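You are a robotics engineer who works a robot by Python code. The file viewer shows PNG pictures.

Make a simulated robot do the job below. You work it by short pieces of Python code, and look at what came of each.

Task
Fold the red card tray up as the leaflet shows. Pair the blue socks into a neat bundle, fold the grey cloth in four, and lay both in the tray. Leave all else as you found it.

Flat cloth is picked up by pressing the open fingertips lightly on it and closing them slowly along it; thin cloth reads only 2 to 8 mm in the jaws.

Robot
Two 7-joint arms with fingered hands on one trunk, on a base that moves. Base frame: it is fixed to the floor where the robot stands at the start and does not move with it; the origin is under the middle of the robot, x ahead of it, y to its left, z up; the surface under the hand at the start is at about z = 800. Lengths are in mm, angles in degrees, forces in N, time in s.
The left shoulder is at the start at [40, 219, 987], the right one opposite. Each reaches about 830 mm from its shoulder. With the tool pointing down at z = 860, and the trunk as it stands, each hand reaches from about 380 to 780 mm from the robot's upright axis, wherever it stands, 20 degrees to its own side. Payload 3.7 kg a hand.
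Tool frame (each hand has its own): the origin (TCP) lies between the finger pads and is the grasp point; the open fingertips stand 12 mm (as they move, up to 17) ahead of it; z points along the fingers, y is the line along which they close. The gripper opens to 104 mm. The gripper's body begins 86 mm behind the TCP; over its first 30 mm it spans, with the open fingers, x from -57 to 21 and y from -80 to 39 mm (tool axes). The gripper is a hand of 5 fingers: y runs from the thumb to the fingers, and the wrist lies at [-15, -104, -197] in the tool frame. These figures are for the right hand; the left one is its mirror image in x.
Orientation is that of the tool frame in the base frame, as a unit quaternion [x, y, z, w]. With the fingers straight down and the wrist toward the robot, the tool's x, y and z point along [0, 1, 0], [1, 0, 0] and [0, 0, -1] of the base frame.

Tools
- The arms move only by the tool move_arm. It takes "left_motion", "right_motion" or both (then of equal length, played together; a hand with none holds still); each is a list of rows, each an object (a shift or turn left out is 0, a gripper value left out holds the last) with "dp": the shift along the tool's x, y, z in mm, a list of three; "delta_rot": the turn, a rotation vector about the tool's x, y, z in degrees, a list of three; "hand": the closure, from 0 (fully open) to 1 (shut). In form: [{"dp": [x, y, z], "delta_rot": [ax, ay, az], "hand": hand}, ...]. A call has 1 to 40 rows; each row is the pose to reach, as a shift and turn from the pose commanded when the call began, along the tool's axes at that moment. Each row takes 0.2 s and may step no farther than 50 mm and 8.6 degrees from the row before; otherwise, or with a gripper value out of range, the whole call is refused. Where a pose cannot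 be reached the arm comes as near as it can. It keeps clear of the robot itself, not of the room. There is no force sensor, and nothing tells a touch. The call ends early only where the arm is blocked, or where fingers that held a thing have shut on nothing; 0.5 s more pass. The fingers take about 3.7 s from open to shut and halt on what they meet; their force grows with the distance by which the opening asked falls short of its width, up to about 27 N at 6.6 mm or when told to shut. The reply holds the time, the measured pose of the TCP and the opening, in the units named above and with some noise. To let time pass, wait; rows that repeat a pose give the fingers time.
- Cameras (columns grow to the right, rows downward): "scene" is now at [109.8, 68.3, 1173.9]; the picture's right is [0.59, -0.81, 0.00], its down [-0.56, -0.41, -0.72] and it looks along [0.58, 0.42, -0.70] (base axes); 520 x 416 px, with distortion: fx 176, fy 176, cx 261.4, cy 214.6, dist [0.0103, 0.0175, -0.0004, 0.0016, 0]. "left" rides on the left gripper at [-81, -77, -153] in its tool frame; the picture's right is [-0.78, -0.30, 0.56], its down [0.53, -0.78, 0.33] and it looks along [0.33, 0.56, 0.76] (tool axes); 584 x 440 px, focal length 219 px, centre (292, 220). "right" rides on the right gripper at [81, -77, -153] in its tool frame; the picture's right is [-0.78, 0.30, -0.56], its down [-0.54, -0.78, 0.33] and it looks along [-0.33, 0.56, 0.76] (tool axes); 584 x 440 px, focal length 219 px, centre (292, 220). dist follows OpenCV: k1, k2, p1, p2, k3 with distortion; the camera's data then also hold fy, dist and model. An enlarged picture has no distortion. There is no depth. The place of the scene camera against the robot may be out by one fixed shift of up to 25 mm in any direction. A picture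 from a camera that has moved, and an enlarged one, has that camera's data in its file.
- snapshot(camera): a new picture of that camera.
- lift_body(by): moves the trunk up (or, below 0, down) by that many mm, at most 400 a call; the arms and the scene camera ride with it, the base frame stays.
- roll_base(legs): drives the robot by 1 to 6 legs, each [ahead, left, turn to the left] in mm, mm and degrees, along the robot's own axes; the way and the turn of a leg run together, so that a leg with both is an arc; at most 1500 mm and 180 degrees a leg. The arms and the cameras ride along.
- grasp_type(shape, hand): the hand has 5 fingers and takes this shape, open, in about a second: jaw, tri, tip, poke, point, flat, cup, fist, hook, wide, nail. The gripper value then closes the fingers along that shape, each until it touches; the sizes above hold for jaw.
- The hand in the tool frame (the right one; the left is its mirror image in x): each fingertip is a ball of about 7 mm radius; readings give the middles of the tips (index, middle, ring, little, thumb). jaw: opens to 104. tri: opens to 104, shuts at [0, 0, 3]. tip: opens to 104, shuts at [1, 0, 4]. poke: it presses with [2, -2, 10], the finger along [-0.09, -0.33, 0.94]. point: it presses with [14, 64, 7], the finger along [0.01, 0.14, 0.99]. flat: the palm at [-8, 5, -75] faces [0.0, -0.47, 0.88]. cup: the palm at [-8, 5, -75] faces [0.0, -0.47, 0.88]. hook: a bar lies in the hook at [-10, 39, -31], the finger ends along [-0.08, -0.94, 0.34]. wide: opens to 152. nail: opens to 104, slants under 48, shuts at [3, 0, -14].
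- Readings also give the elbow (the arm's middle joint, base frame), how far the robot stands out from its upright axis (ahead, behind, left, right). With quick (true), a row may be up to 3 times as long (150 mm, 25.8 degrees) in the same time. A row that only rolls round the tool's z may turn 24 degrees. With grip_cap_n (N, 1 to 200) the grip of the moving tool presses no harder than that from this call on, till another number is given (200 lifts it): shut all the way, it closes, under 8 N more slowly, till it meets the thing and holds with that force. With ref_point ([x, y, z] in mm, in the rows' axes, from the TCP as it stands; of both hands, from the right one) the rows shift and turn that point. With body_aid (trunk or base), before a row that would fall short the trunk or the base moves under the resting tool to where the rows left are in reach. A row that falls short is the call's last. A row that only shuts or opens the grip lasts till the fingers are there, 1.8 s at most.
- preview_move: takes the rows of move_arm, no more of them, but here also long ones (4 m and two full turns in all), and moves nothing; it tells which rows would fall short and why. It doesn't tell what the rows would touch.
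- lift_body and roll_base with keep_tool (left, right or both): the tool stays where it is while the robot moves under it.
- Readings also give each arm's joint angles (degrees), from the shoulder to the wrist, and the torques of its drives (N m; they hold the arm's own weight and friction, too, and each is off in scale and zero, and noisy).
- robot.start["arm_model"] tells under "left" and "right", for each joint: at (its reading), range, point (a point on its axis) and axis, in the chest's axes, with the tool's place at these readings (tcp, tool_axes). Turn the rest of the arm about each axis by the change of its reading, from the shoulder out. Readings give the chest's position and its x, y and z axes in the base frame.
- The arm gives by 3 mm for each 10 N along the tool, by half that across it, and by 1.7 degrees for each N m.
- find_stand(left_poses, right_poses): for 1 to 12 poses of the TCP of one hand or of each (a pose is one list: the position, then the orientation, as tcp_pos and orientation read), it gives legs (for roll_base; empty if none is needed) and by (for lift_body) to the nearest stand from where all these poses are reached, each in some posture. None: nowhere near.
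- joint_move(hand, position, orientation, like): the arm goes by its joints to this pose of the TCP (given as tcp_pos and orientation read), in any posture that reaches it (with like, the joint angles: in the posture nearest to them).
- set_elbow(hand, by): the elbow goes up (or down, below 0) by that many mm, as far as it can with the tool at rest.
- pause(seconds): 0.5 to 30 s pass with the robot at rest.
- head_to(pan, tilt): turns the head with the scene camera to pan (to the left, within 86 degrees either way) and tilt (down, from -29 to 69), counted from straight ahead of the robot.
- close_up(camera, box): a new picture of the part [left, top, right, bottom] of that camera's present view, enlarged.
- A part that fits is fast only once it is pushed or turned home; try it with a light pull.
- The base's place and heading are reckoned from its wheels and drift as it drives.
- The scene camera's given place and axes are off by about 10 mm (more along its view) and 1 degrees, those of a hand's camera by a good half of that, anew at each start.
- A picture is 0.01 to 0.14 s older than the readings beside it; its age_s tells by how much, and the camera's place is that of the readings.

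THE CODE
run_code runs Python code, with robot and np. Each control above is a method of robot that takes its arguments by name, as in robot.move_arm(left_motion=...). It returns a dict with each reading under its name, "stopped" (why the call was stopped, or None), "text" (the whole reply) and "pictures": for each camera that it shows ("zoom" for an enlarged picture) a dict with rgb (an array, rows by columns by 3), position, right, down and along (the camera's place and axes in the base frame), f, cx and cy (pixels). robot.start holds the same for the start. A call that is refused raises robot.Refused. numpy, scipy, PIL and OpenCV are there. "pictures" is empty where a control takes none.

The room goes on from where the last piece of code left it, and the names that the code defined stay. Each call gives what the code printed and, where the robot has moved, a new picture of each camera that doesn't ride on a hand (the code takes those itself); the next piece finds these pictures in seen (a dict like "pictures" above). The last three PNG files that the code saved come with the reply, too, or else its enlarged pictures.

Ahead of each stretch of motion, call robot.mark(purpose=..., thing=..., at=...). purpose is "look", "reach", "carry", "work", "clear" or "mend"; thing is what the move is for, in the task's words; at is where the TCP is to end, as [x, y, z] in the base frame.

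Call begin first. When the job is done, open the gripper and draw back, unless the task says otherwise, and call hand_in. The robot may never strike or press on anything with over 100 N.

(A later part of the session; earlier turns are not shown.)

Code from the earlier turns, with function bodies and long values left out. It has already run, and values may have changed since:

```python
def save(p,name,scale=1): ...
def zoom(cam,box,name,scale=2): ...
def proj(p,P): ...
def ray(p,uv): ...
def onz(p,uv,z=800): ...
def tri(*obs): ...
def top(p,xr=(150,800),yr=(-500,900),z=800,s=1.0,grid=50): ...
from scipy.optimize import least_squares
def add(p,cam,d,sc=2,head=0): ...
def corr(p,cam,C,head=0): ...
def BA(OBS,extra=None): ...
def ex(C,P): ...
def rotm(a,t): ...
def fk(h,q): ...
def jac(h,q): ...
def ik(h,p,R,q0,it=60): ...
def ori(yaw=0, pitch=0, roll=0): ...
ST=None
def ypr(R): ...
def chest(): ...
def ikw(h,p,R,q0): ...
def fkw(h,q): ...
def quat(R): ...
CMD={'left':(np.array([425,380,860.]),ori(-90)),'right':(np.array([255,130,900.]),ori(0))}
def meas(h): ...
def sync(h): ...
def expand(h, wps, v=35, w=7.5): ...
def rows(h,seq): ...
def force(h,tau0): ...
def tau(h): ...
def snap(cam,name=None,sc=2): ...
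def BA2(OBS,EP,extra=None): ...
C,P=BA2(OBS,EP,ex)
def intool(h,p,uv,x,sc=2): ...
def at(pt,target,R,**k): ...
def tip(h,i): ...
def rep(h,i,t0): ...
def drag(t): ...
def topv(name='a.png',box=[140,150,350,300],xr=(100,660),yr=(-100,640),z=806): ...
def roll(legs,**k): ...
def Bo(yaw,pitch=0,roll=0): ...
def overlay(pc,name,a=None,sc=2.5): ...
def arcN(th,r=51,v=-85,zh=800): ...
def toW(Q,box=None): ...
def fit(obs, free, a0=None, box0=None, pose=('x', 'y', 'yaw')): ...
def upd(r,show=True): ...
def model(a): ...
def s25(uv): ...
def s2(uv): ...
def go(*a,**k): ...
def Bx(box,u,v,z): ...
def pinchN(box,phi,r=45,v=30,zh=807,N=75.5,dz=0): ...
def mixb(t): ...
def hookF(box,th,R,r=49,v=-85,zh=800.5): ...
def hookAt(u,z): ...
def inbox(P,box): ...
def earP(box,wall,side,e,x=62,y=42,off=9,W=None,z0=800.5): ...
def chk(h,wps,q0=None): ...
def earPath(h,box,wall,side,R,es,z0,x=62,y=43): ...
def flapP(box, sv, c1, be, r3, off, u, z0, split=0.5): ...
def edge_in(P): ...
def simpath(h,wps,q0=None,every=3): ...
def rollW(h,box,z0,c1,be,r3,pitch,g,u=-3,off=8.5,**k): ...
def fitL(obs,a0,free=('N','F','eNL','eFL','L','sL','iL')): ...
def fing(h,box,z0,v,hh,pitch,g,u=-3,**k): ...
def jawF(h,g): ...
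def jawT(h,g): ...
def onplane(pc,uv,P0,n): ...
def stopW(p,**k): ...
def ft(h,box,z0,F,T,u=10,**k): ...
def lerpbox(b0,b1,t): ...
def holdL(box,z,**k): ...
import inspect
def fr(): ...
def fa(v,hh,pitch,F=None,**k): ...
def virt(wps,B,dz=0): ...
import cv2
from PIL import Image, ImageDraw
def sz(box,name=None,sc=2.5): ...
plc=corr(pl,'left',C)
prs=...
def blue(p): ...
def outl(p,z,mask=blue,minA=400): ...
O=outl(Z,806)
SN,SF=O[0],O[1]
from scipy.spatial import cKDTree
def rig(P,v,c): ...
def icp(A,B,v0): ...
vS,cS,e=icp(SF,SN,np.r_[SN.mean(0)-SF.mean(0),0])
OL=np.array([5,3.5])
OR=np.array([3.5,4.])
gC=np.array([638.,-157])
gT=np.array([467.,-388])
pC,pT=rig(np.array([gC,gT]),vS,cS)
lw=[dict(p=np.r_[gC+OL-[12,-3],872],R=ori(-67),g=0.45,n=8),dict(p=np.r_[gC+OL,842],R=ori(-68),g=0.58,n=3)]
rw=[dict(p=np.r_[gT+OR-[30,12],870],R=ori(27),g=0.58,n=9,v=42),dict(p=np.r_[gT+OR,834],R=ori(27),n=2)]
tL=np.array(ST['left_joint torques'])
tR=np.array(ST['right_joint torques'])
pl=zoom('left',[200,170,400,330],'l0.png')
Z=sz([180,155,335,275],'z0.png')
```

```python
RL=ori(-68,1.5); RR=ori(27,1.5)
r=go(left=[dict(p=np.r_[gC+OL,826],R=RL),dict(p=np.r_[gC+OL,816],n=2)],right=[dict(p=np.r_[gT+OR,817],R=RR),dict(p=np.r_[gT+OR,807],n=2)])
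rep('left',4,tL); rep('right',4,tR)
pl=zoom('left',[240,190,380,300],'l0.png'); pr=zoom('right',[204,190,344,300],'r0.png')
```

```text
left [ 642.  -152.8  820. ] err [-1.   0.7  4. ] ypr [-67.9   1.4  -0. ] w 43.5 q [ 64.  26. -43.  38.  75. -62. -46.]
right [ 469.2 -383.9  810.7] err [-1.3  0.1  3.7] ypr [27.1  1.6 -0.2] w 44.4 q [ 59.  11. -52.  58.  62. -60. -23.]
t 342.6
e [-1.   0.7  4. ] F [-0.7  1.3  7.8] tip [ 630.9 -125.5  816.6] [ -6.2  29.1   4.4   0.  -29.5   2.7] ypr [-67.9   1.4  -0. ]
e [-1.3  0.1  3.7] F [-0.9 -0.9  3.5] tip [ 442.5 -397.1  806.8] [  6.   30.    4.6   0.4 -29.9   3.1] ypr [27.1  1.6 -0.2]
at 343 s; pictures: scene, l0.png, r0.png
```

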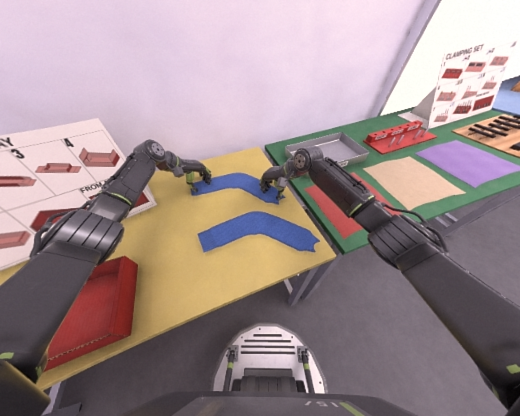

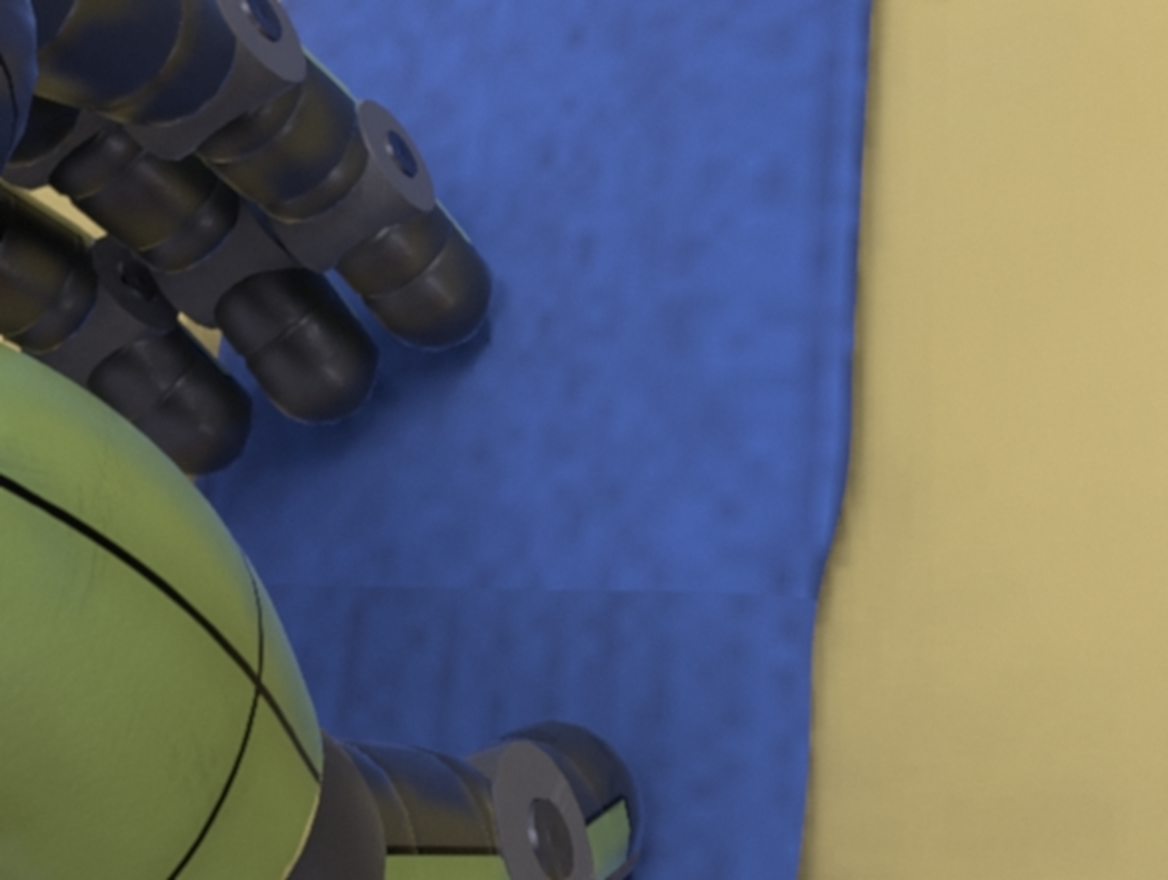

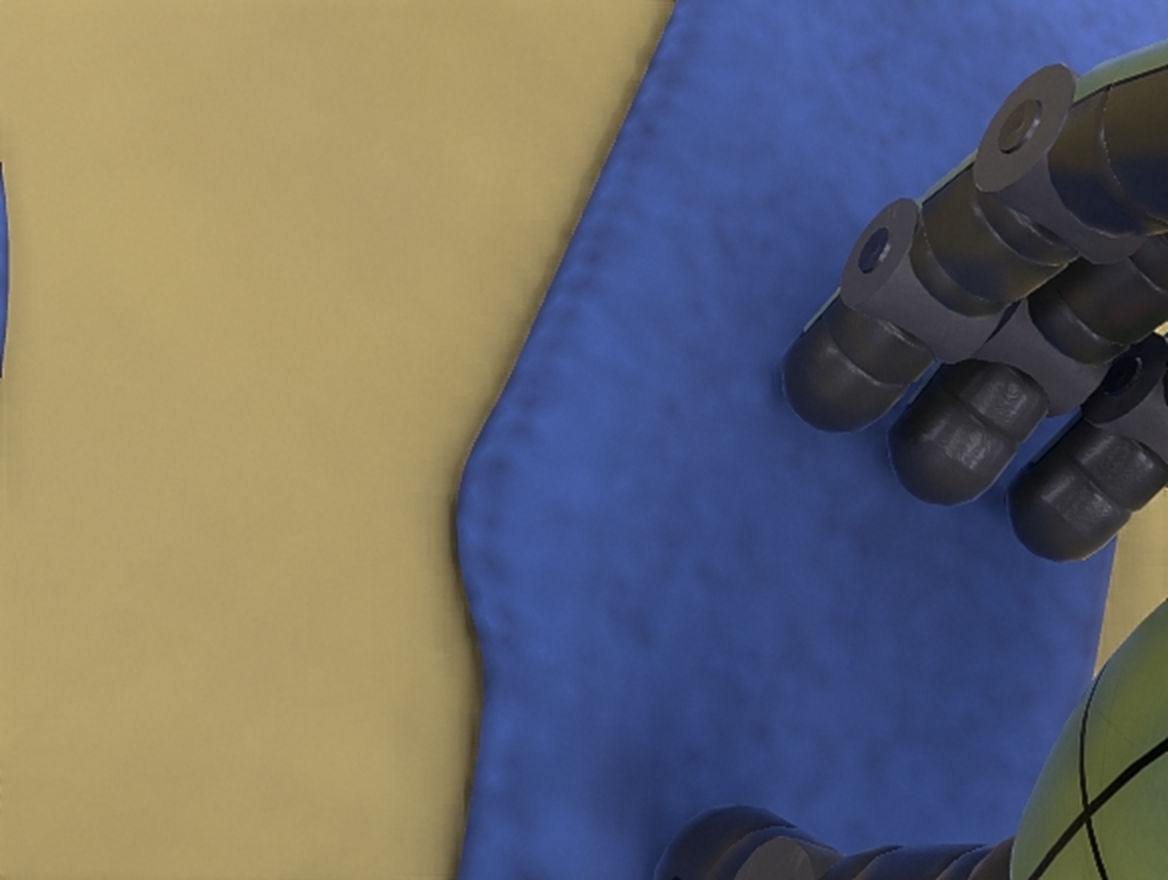

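```python
def pinch(h,g0,g1,n=8,dz=0,share=1.0,extra=2):
    p0,R=CMD[h]; y=R[:,1].copy(); y[2]=0; y/=np.linalg.norm(y); out=[]
    for k in range(1,n+1):
        g=g0+(g1-g0)*k/n; out.append(dict(p=p0+y*51*share*(min(g,0.95)-min(g0,0.95))+[0,0,dz*min(1,2*k/n)],R=R,g=g,n=1))
    return out+[dict(out[-1])]*extra
robot.mark(purpose='work',thing='far blue sock',at=[650,-171,818])
r=go(left=pinch('left',0.58,1,dz=2,extra=1),right=pinch('right',0.58,1,extra=1))
rep('left',4,tL); rep('right',4,tR)
pl=zoom('left',[220,180,400,320],'l0.png'); pr=zoom('right',[184,180,364,320],'r0.png')
Z=sz([180,155,335,275],'z0.png')
```

```text
left [ 649.3 -170.7  819.5] err [-0.8  0.3  1.5] ypr [-67.8   1.7  -0.2] w 8.7 q [ 68.  21. -43.  30.  75. -61. -49.]
right [ 486.6 -375.1  810.4] err [-0.7  0.3  3.4] ypr [27.1  1.7 -0.2] w 3.6 q [ 61.   8. -52.  52.  62. -59. -25.]
t 345.3
e [-0.8  0.3  1.5] F [-0.1  0.6  4.1] tip [ 647.3 -171.3  821.4] [-2.9 14.2  3.8 -2.1 -0.2 -1.9] ypr [-67.8   1.7  -0.2]
e [-0.7  0.3  3.4] F [-1.  -0.4  4.2] tip [ 488.  -370.1  812.8] [ 7.8 13.4  4.9  3.8  3.6 -2.3] ypr [27.1  1.7 -0.2]
at 346 s; pictures: scene, l0.png, r0.png, z0.png
```

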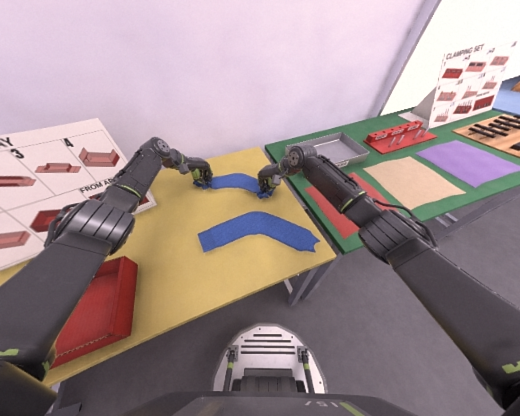

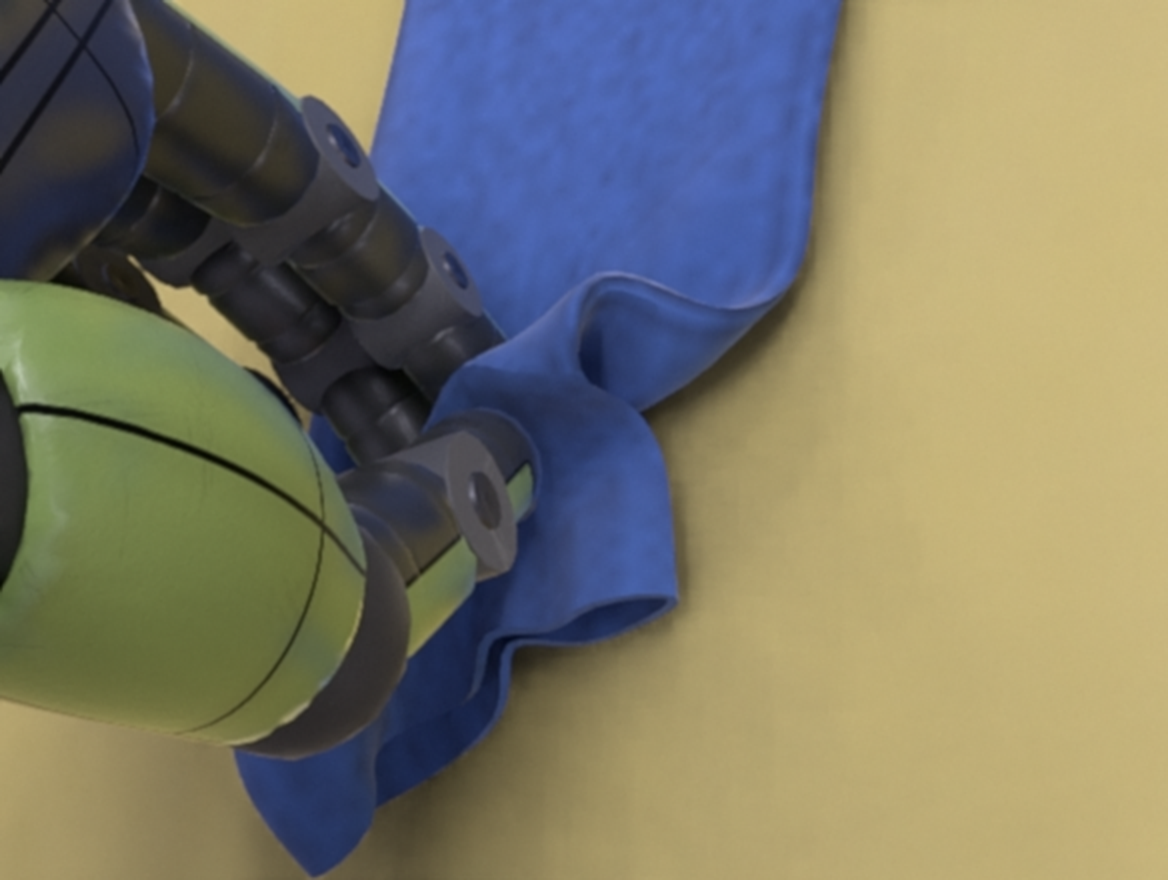

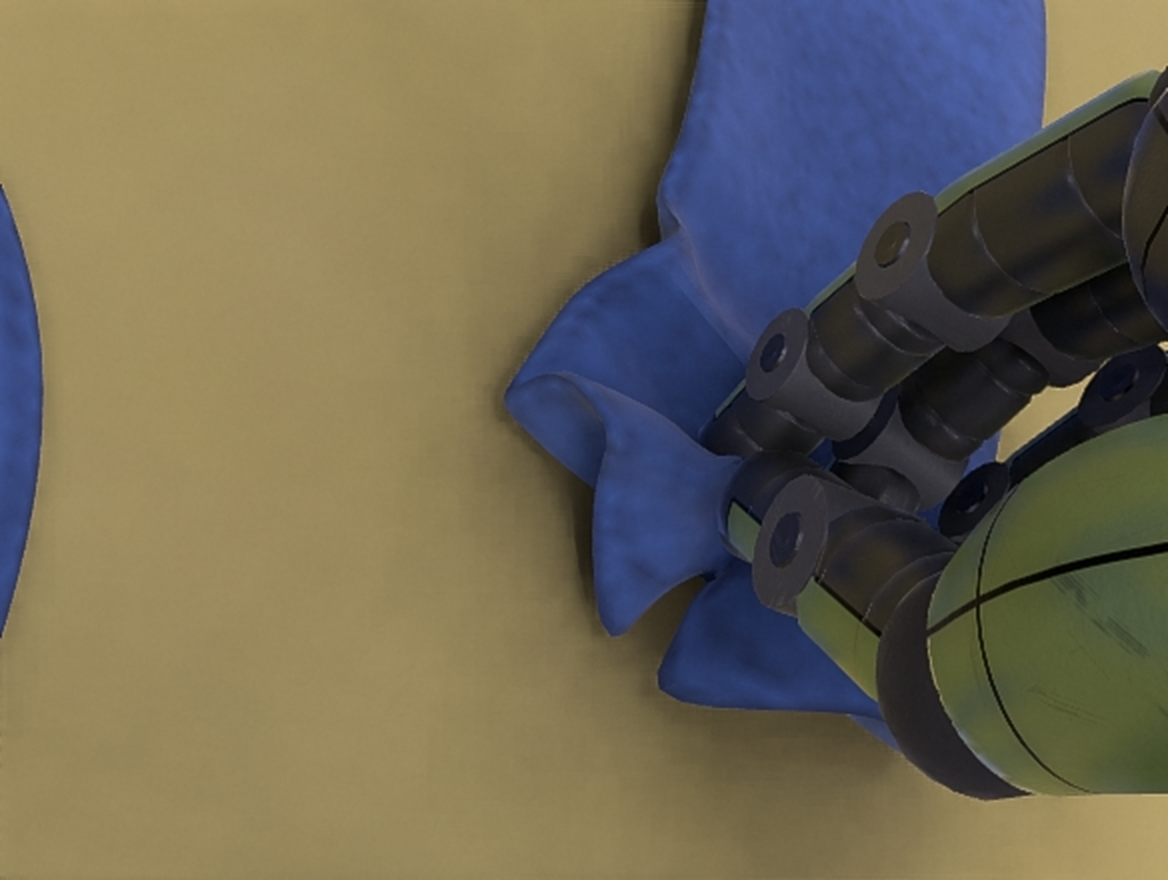

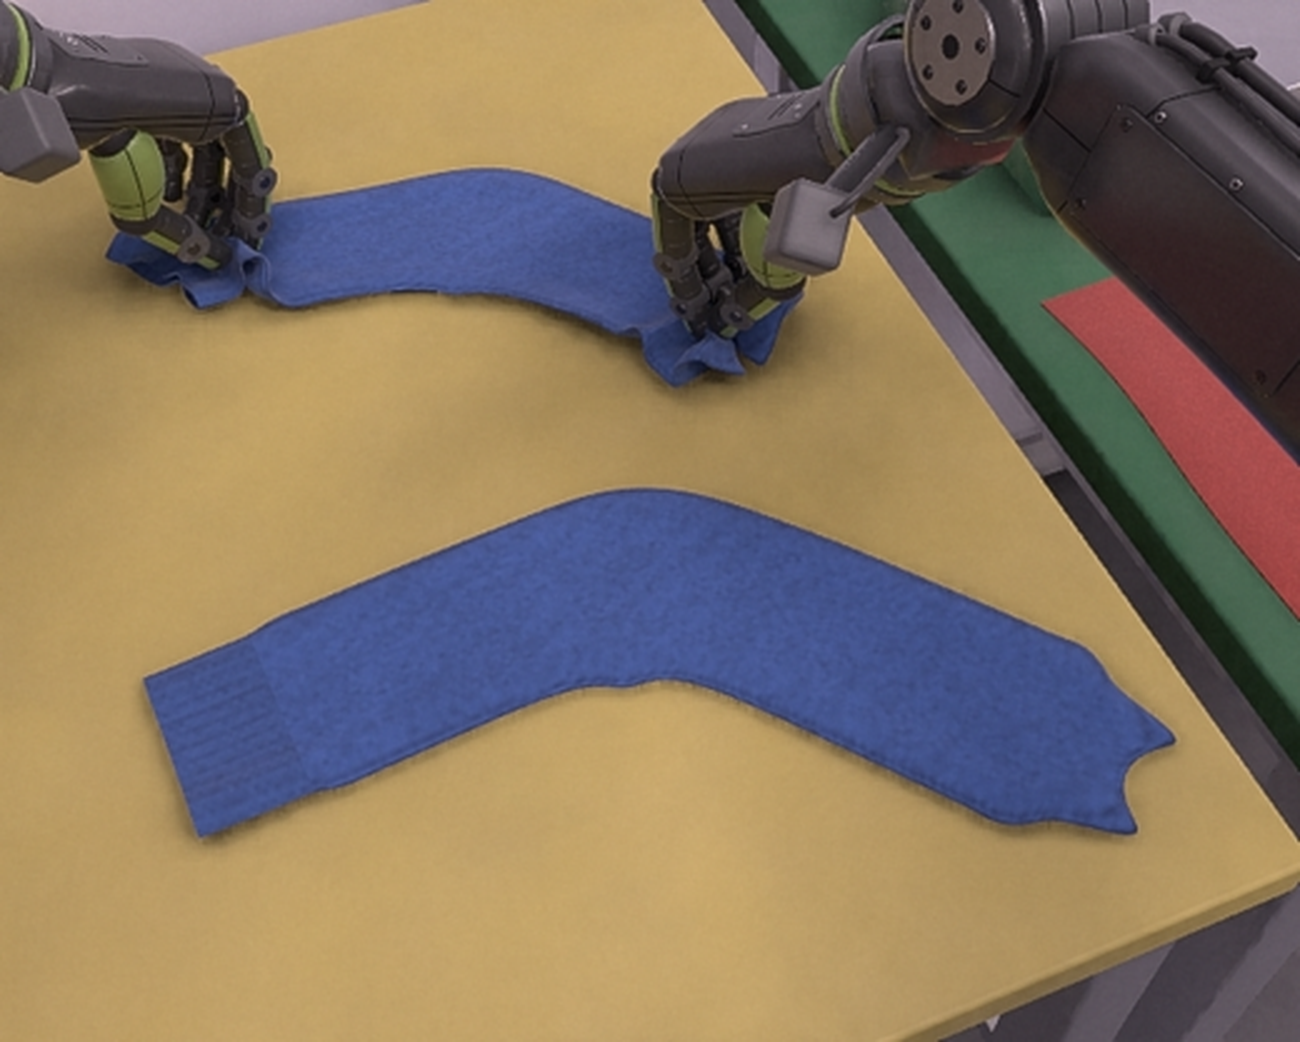

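```python
PL0,RL0=CMD['left']; PR0,RR0=CMD['right']
def sockpose(t,dz,back=0):
    v=vS*t; Rz=rotm([0,0,1],np.radians(v[2])); out=[]
    for P,R,O in ((PL0,RL0,OL),(PR0,RR0,OR)):
        out.append(dict(p=np.r_[rig((P[:2]-O)[None],v,cS)[0]+O,P[2]+dz],R=Rz@R))
    return out
# depth of the heel below the chord
def chord(S,a,b):
    n=np.array([-(b-a)[1],(b-a)[0]]); n/=np.linalg.norm(n); d=(S-a)@n; return n,d.min(),d.max()
print(chord(SF,PL0[:2]-OL,PR0[:2]-OR))
seq=[sockpose(t,dz) for t,dz in ((0.01,12),(0.05,35),(0.11,60),(0.19,84),(0.29,103),(0.40,115),(0.50,120))]
robot.mark(purpose='carry',thing='far blue sock',at=sockpose(1,5)[1]['p'].round().tolist())
r=go(left=[dict(s[0],n=1,v=45) for s in seq],right=[dict(s[1],n=1,v=45) for s in seq])
Z=sz([170,135,345,275],'z0.png')
pl=snap('left','l0.png'); pr=snap('right','r0.png')
```

```text
(array([ 0.8, -0.6]), np.float64(-66.62702822578864), np.float64(101.35551084988107))
left [ 521.1 -156.9  938.1] err [-2.6 -0.3  0.1] ypr [-64.1   1.4   0. ] w 1.2 q [ 60.  44. -44.  92.  69. -74.  -3.]
right [ 374.1 -371.5  928.7] err [-1.4  0.2  1.7] ypr [31.   1.8  0.1] w 0.3 q [ 61.  27. -49.  94.  67. -77.  -6.]
t 348.4
at 349 s; pictures: scene, z0.png, l0.png, r0.png
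```

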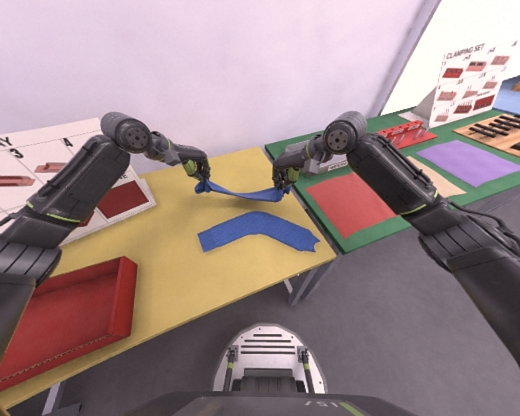

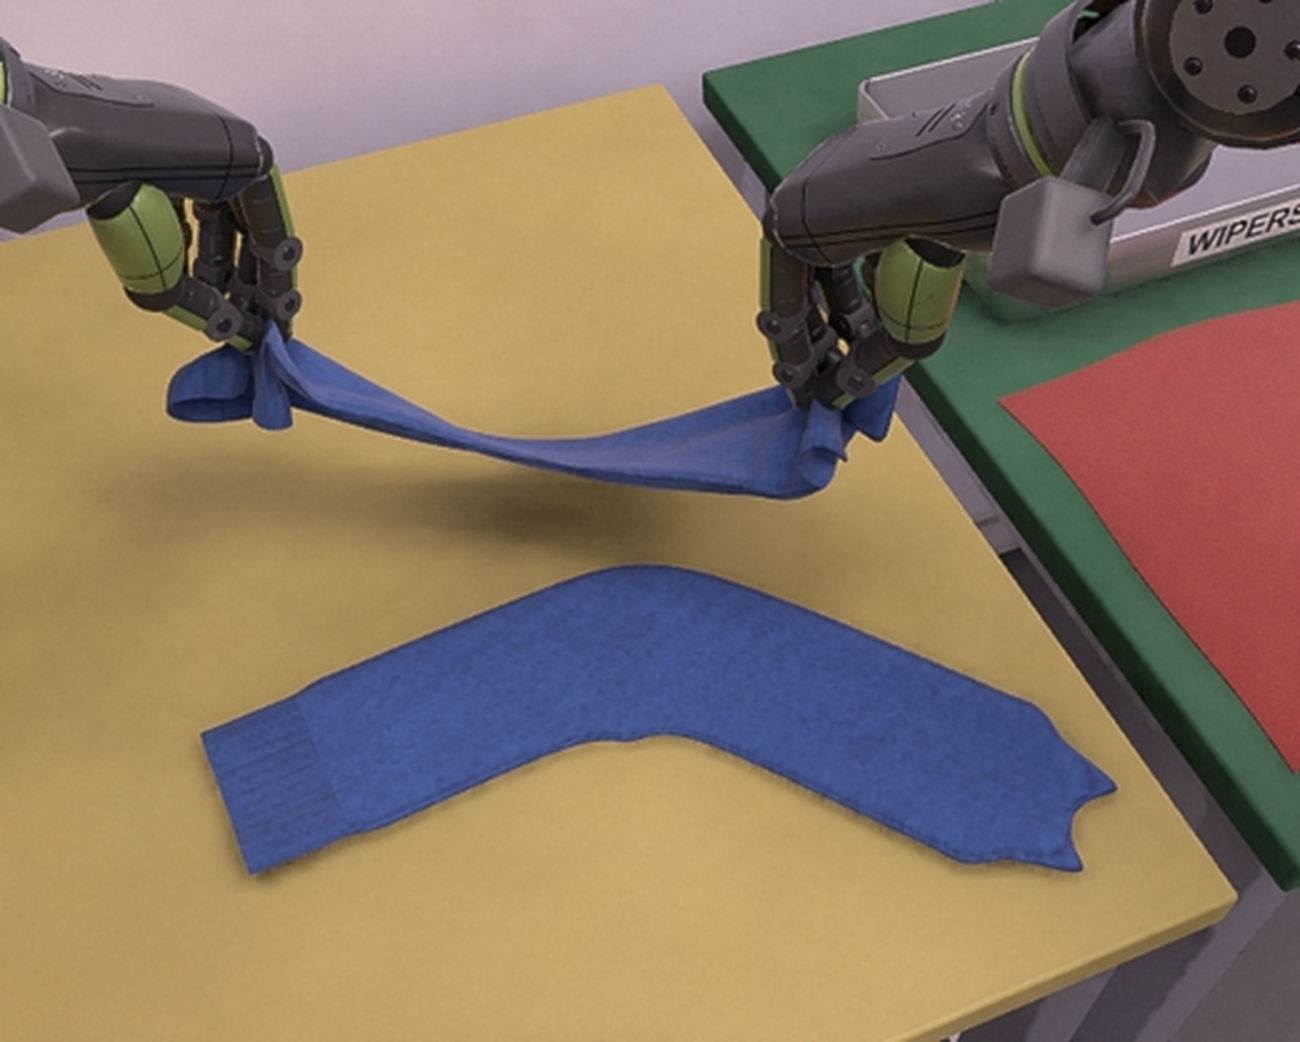

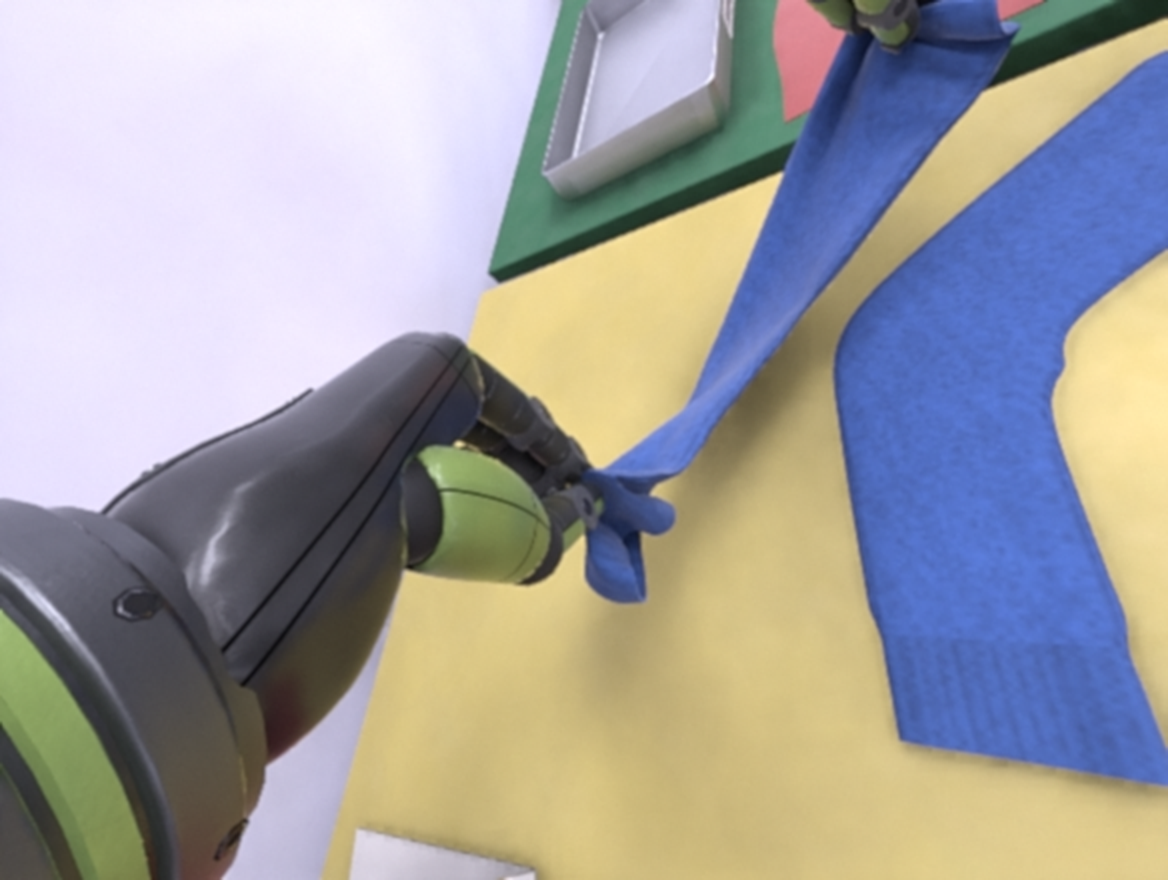

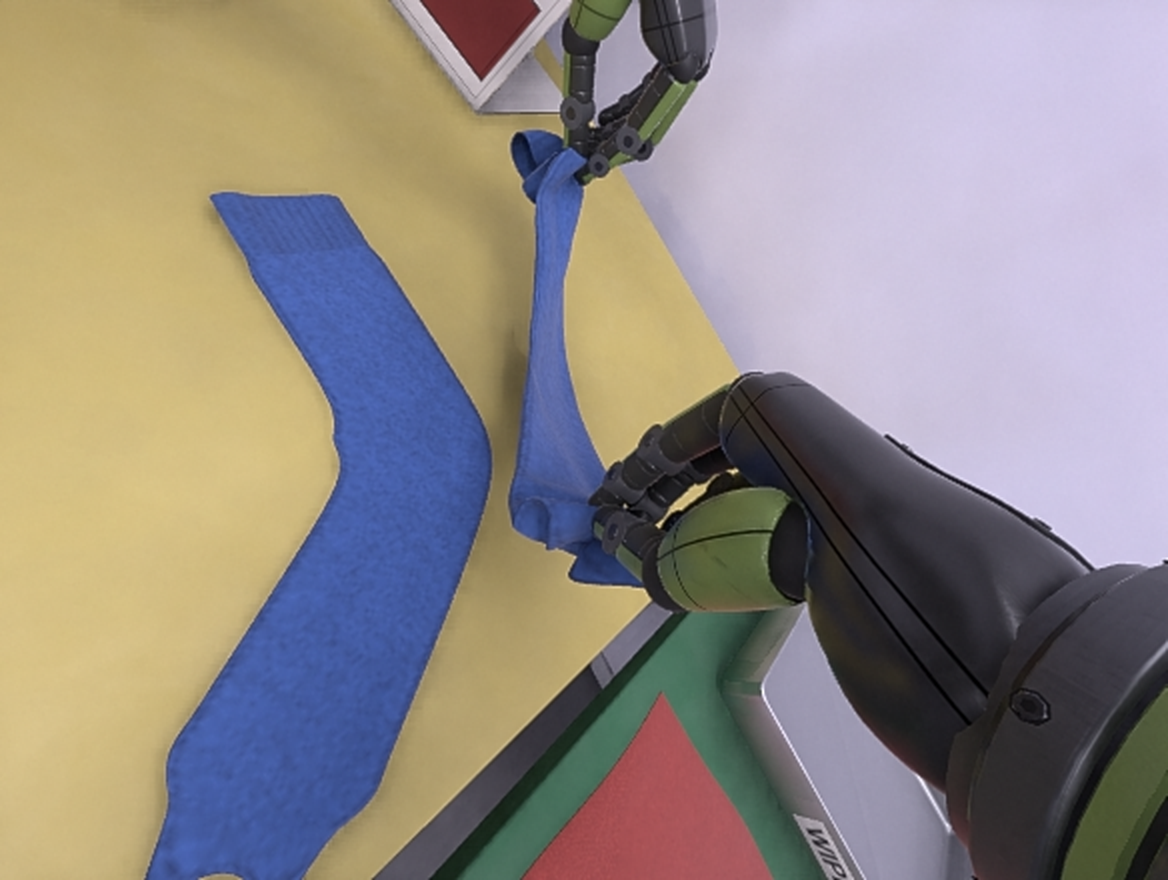

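```python
seq=[sockpose(t,dz) for t,dz in ((0.63,116),(0.74,104),(0.83,84),(0.91,63),(0.97,40),(1.0,20),(1.0,9))]
for k,s in enumerate(seq):
    for w in s: w['p']=w['p']+w['R'][:,1]*[1,1,0]*min(4,k+1)
r=go(left=[dict(s[0],n=1,v=45) for s in seq],right=[dict(s[1],n=1,v=45) for s in seq])
tL=np.array(ST['left_joint torques']); tR=np.array(ST['right_joint torques'])
print(np.array(ST['left_fingertips'])[[0,1,4]],np.array(ST['right_fingertips'])[[0,1,4]])
Z=sz([180,180,335,280],'z0.png')
pl=snap('left','l0.png'); pr=snap('right','r0.png')
```

```text
left [ 395.9 -146.4  827.9] err [-3.1 -0.1  0.9] ypr [-60.    1.3   0. ] w 0.9 q [ 39.  51. -50. 118.  49. -64.  22.]
right [ 266.9 -365.1  816.6] err [-0.5  0.2  0.6] ypr [35.   1.5 -0.1] w 0.3 q [ 40.  41. -50. 112.  62. -66.  -8.]
t 352.7
[[-3.4 15.3  5.7]
 [11.   5.6  1.9]
 [-2.5  3.8 -1.5]] [[  5.4  12.8   5.7]
 [-11.4   6.2   3.2]
 [  3.8   4.5  -2.4]]
at 353 s; pictures: scene, z0.png, l0.png, r0.png
```

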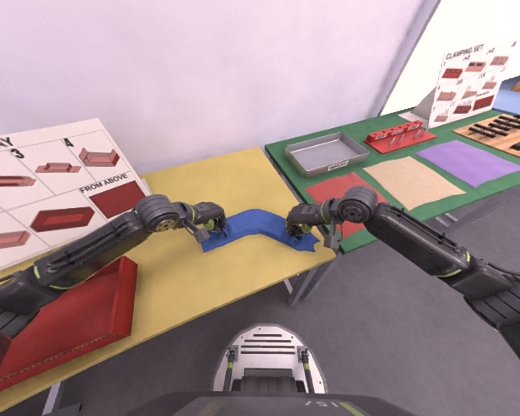

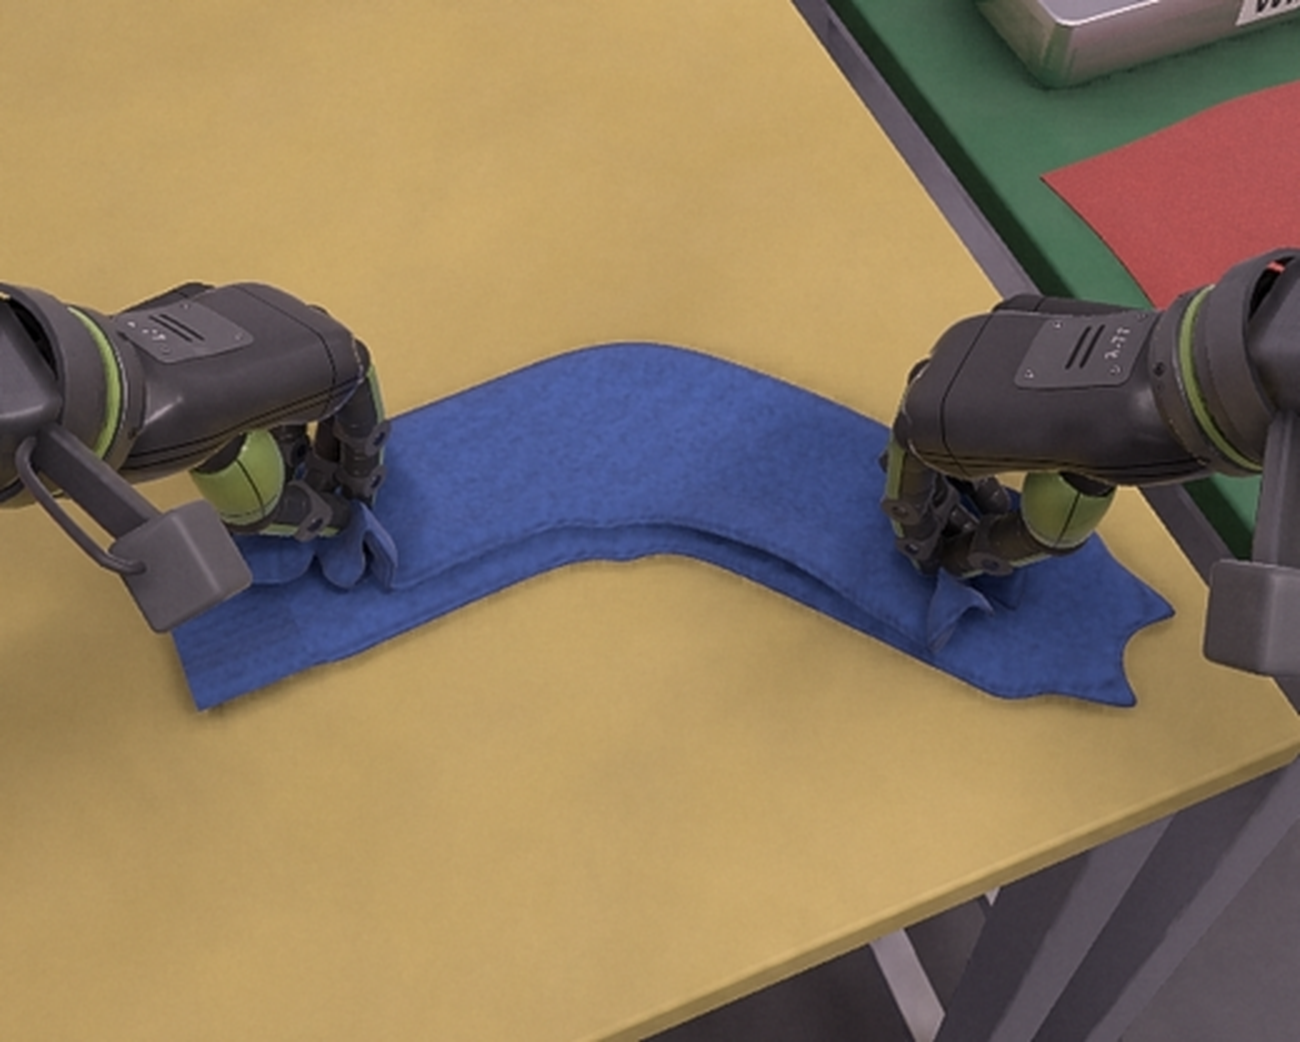

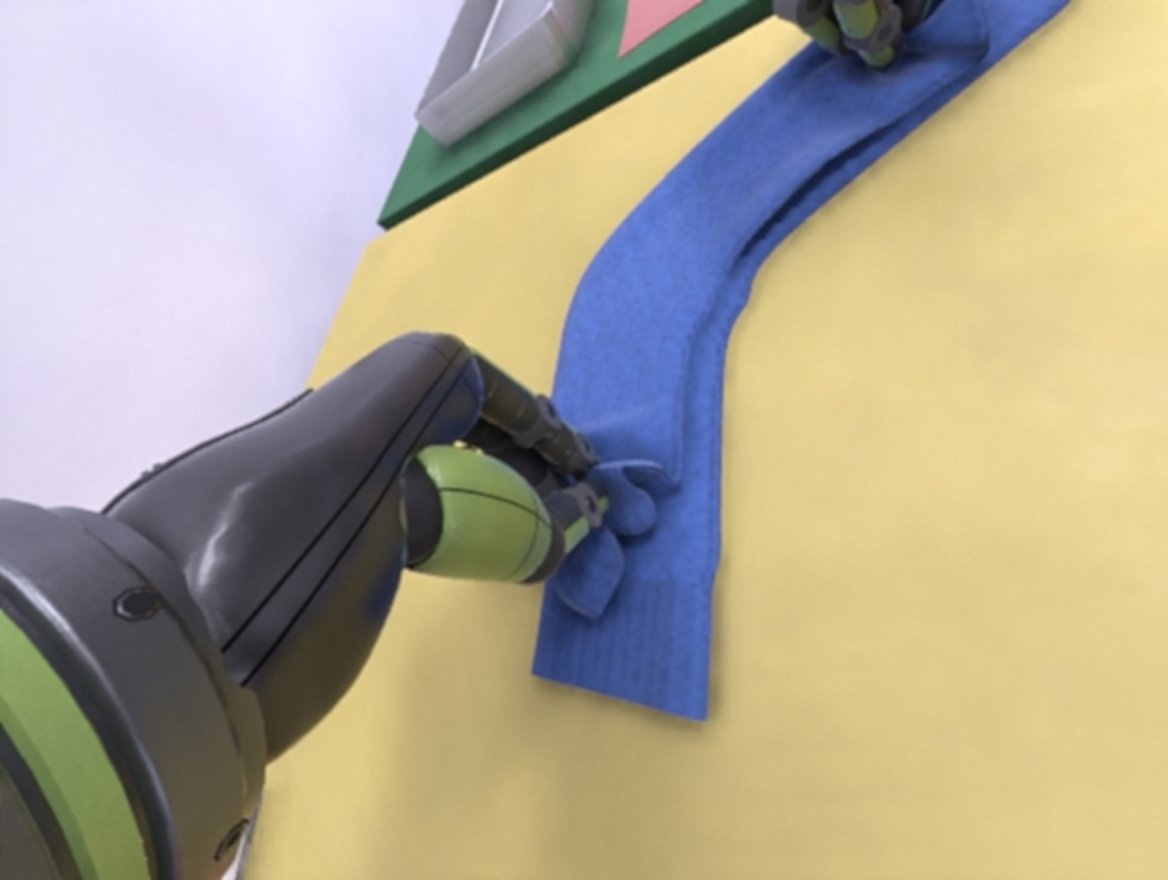

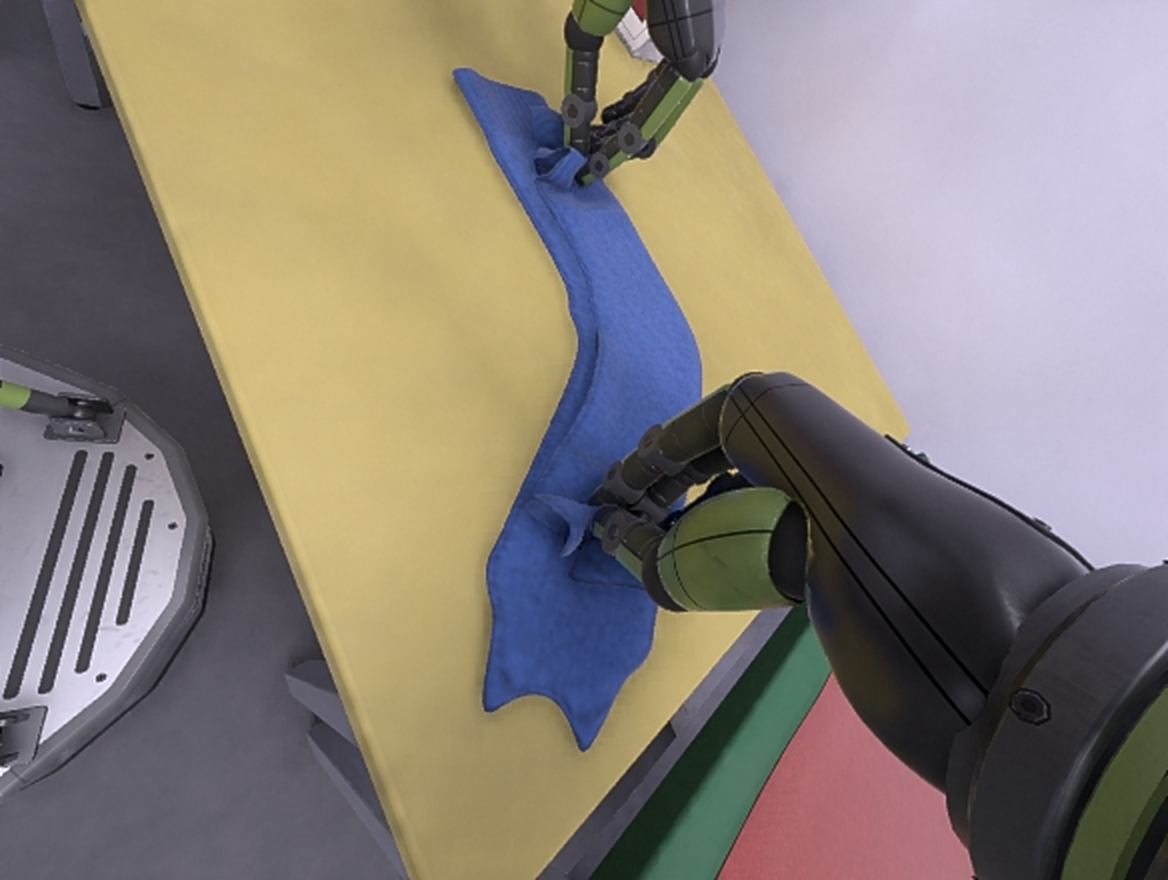

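```python
def tv(Z,name='a.png',xr=(160,480),yr=(-460,-40),z=806,s=2.6,polys=()):
    im=top(Z,xr=xr,yr=yr,z=z,s=s,grid=20).copy()
    for P in polys:
        q=np.c_[(yr[1]-P[:,1])*s,(xr[1]-P[:,0])*s].round().astype(np.int32); cv2.polylines(im,[q],True,(255,80,80),1)
    Image.fromarray(im).save(name)
tv(Z,polys=[SN])
```

```text
at 353 s; pictures: a.png
```

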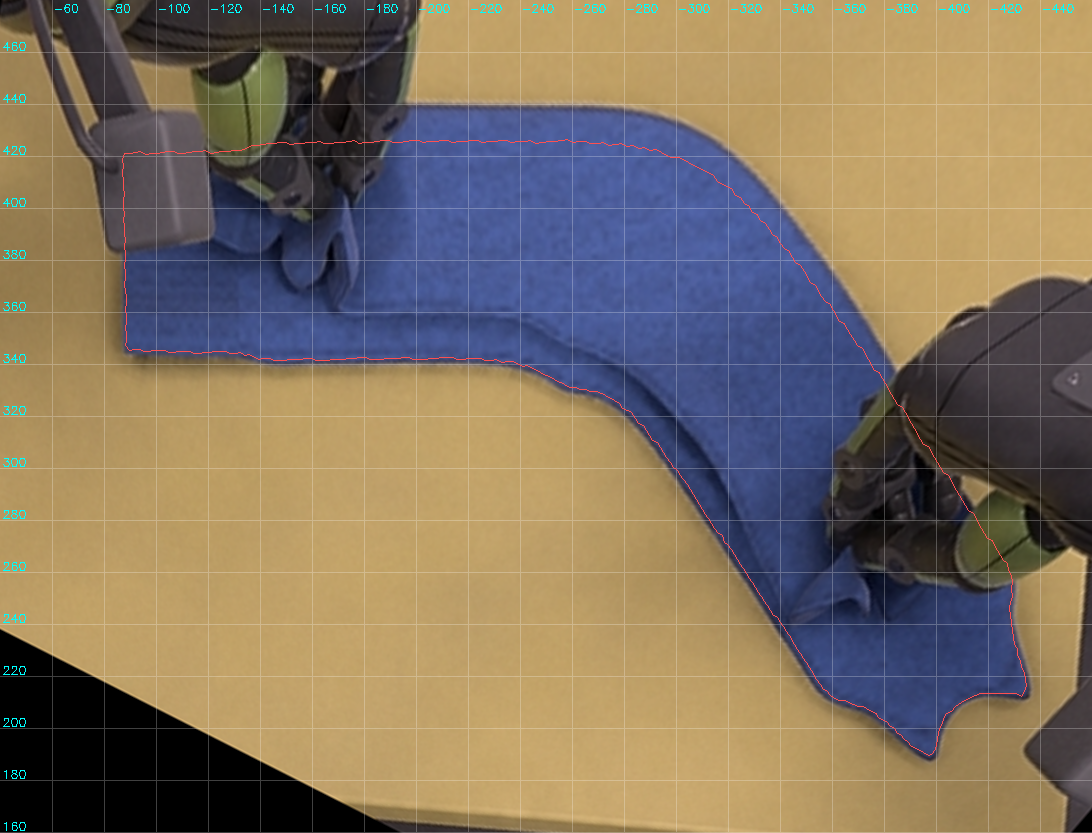

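```python
PL,RL=CMD['left']; PR,RR=CMD['right']
PLn=PL+[-11,2,0]; PRn=PR+[-9,-1,0]
def spread(P,R,g1,n=6,dz=0,g0=1.0):
    y=R[:,1]*[1,1,0]; y/=np.linalg.norm(y)
    return [dict(p=P-y*51*(0.95-(0.95+(g1-0.95)*k/n))+[0,0,dz],R=R,g=0.95+(g1-0.95)*k/n,n=1) for k in range(1,n+1)]
lw=[dict(p=PLn+[0,0,1],n=1),dict(p=PLn+[0,0,-6],n=1)]+spread(PLn,RL,0.52,dz=-7)
rw=[dict(p=PRn+[0,0,1],n=1),dict(p=PRn+[0,0,-5],n=1)]+spread(PRn,RR,0.52,dz=-6)
robot.mark(purpose='carry',thing='far blue sock onto the near one',at=rw[-1]['p'].round().tolist())
r=go(left=lw,right=rw)
rep('left',4,tL); rep('right',4,tR)
Z=sz([180,180,335,280],'z0.png')
pl=snap('left','l0.png'); pr=snap('right','r0.png')
```

```text
left [ 374.8 -125.4  820.6] err [-2.3 -0.1  0.6] ypr [-60.    1.3   0.1] w 48.9 q [ 34.  56. -49. 124.  47. -62.  24.]
right [ 240.  -378.2  811.5] err [-0.4  0.6  1.5] ypr [34.8  1.6 -0.1] w 49.8 q [ 36.  47. -49. 116.  64. -63.  -9.]
t 355.8
e [-2.3 -0.1  0.6] F [-0.1 -1.   1.4] tip [359.  -97.5 817. ] [ -6.3  31.1   3.9   0.3 -32.1   2.9] ypr [-60.    1.3   0.1]
e [-0.4  0.6  1.5] F [1.4 1.2 2.9] tip [ 213.2 -396.7  807.5] [  5.6  30.9   4.3   0.1 -32.7   3.1] ypr [34.8  1.6 -0.1]
at 356 s; pictures: scene, z0.png, l0.png, r0.png
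```

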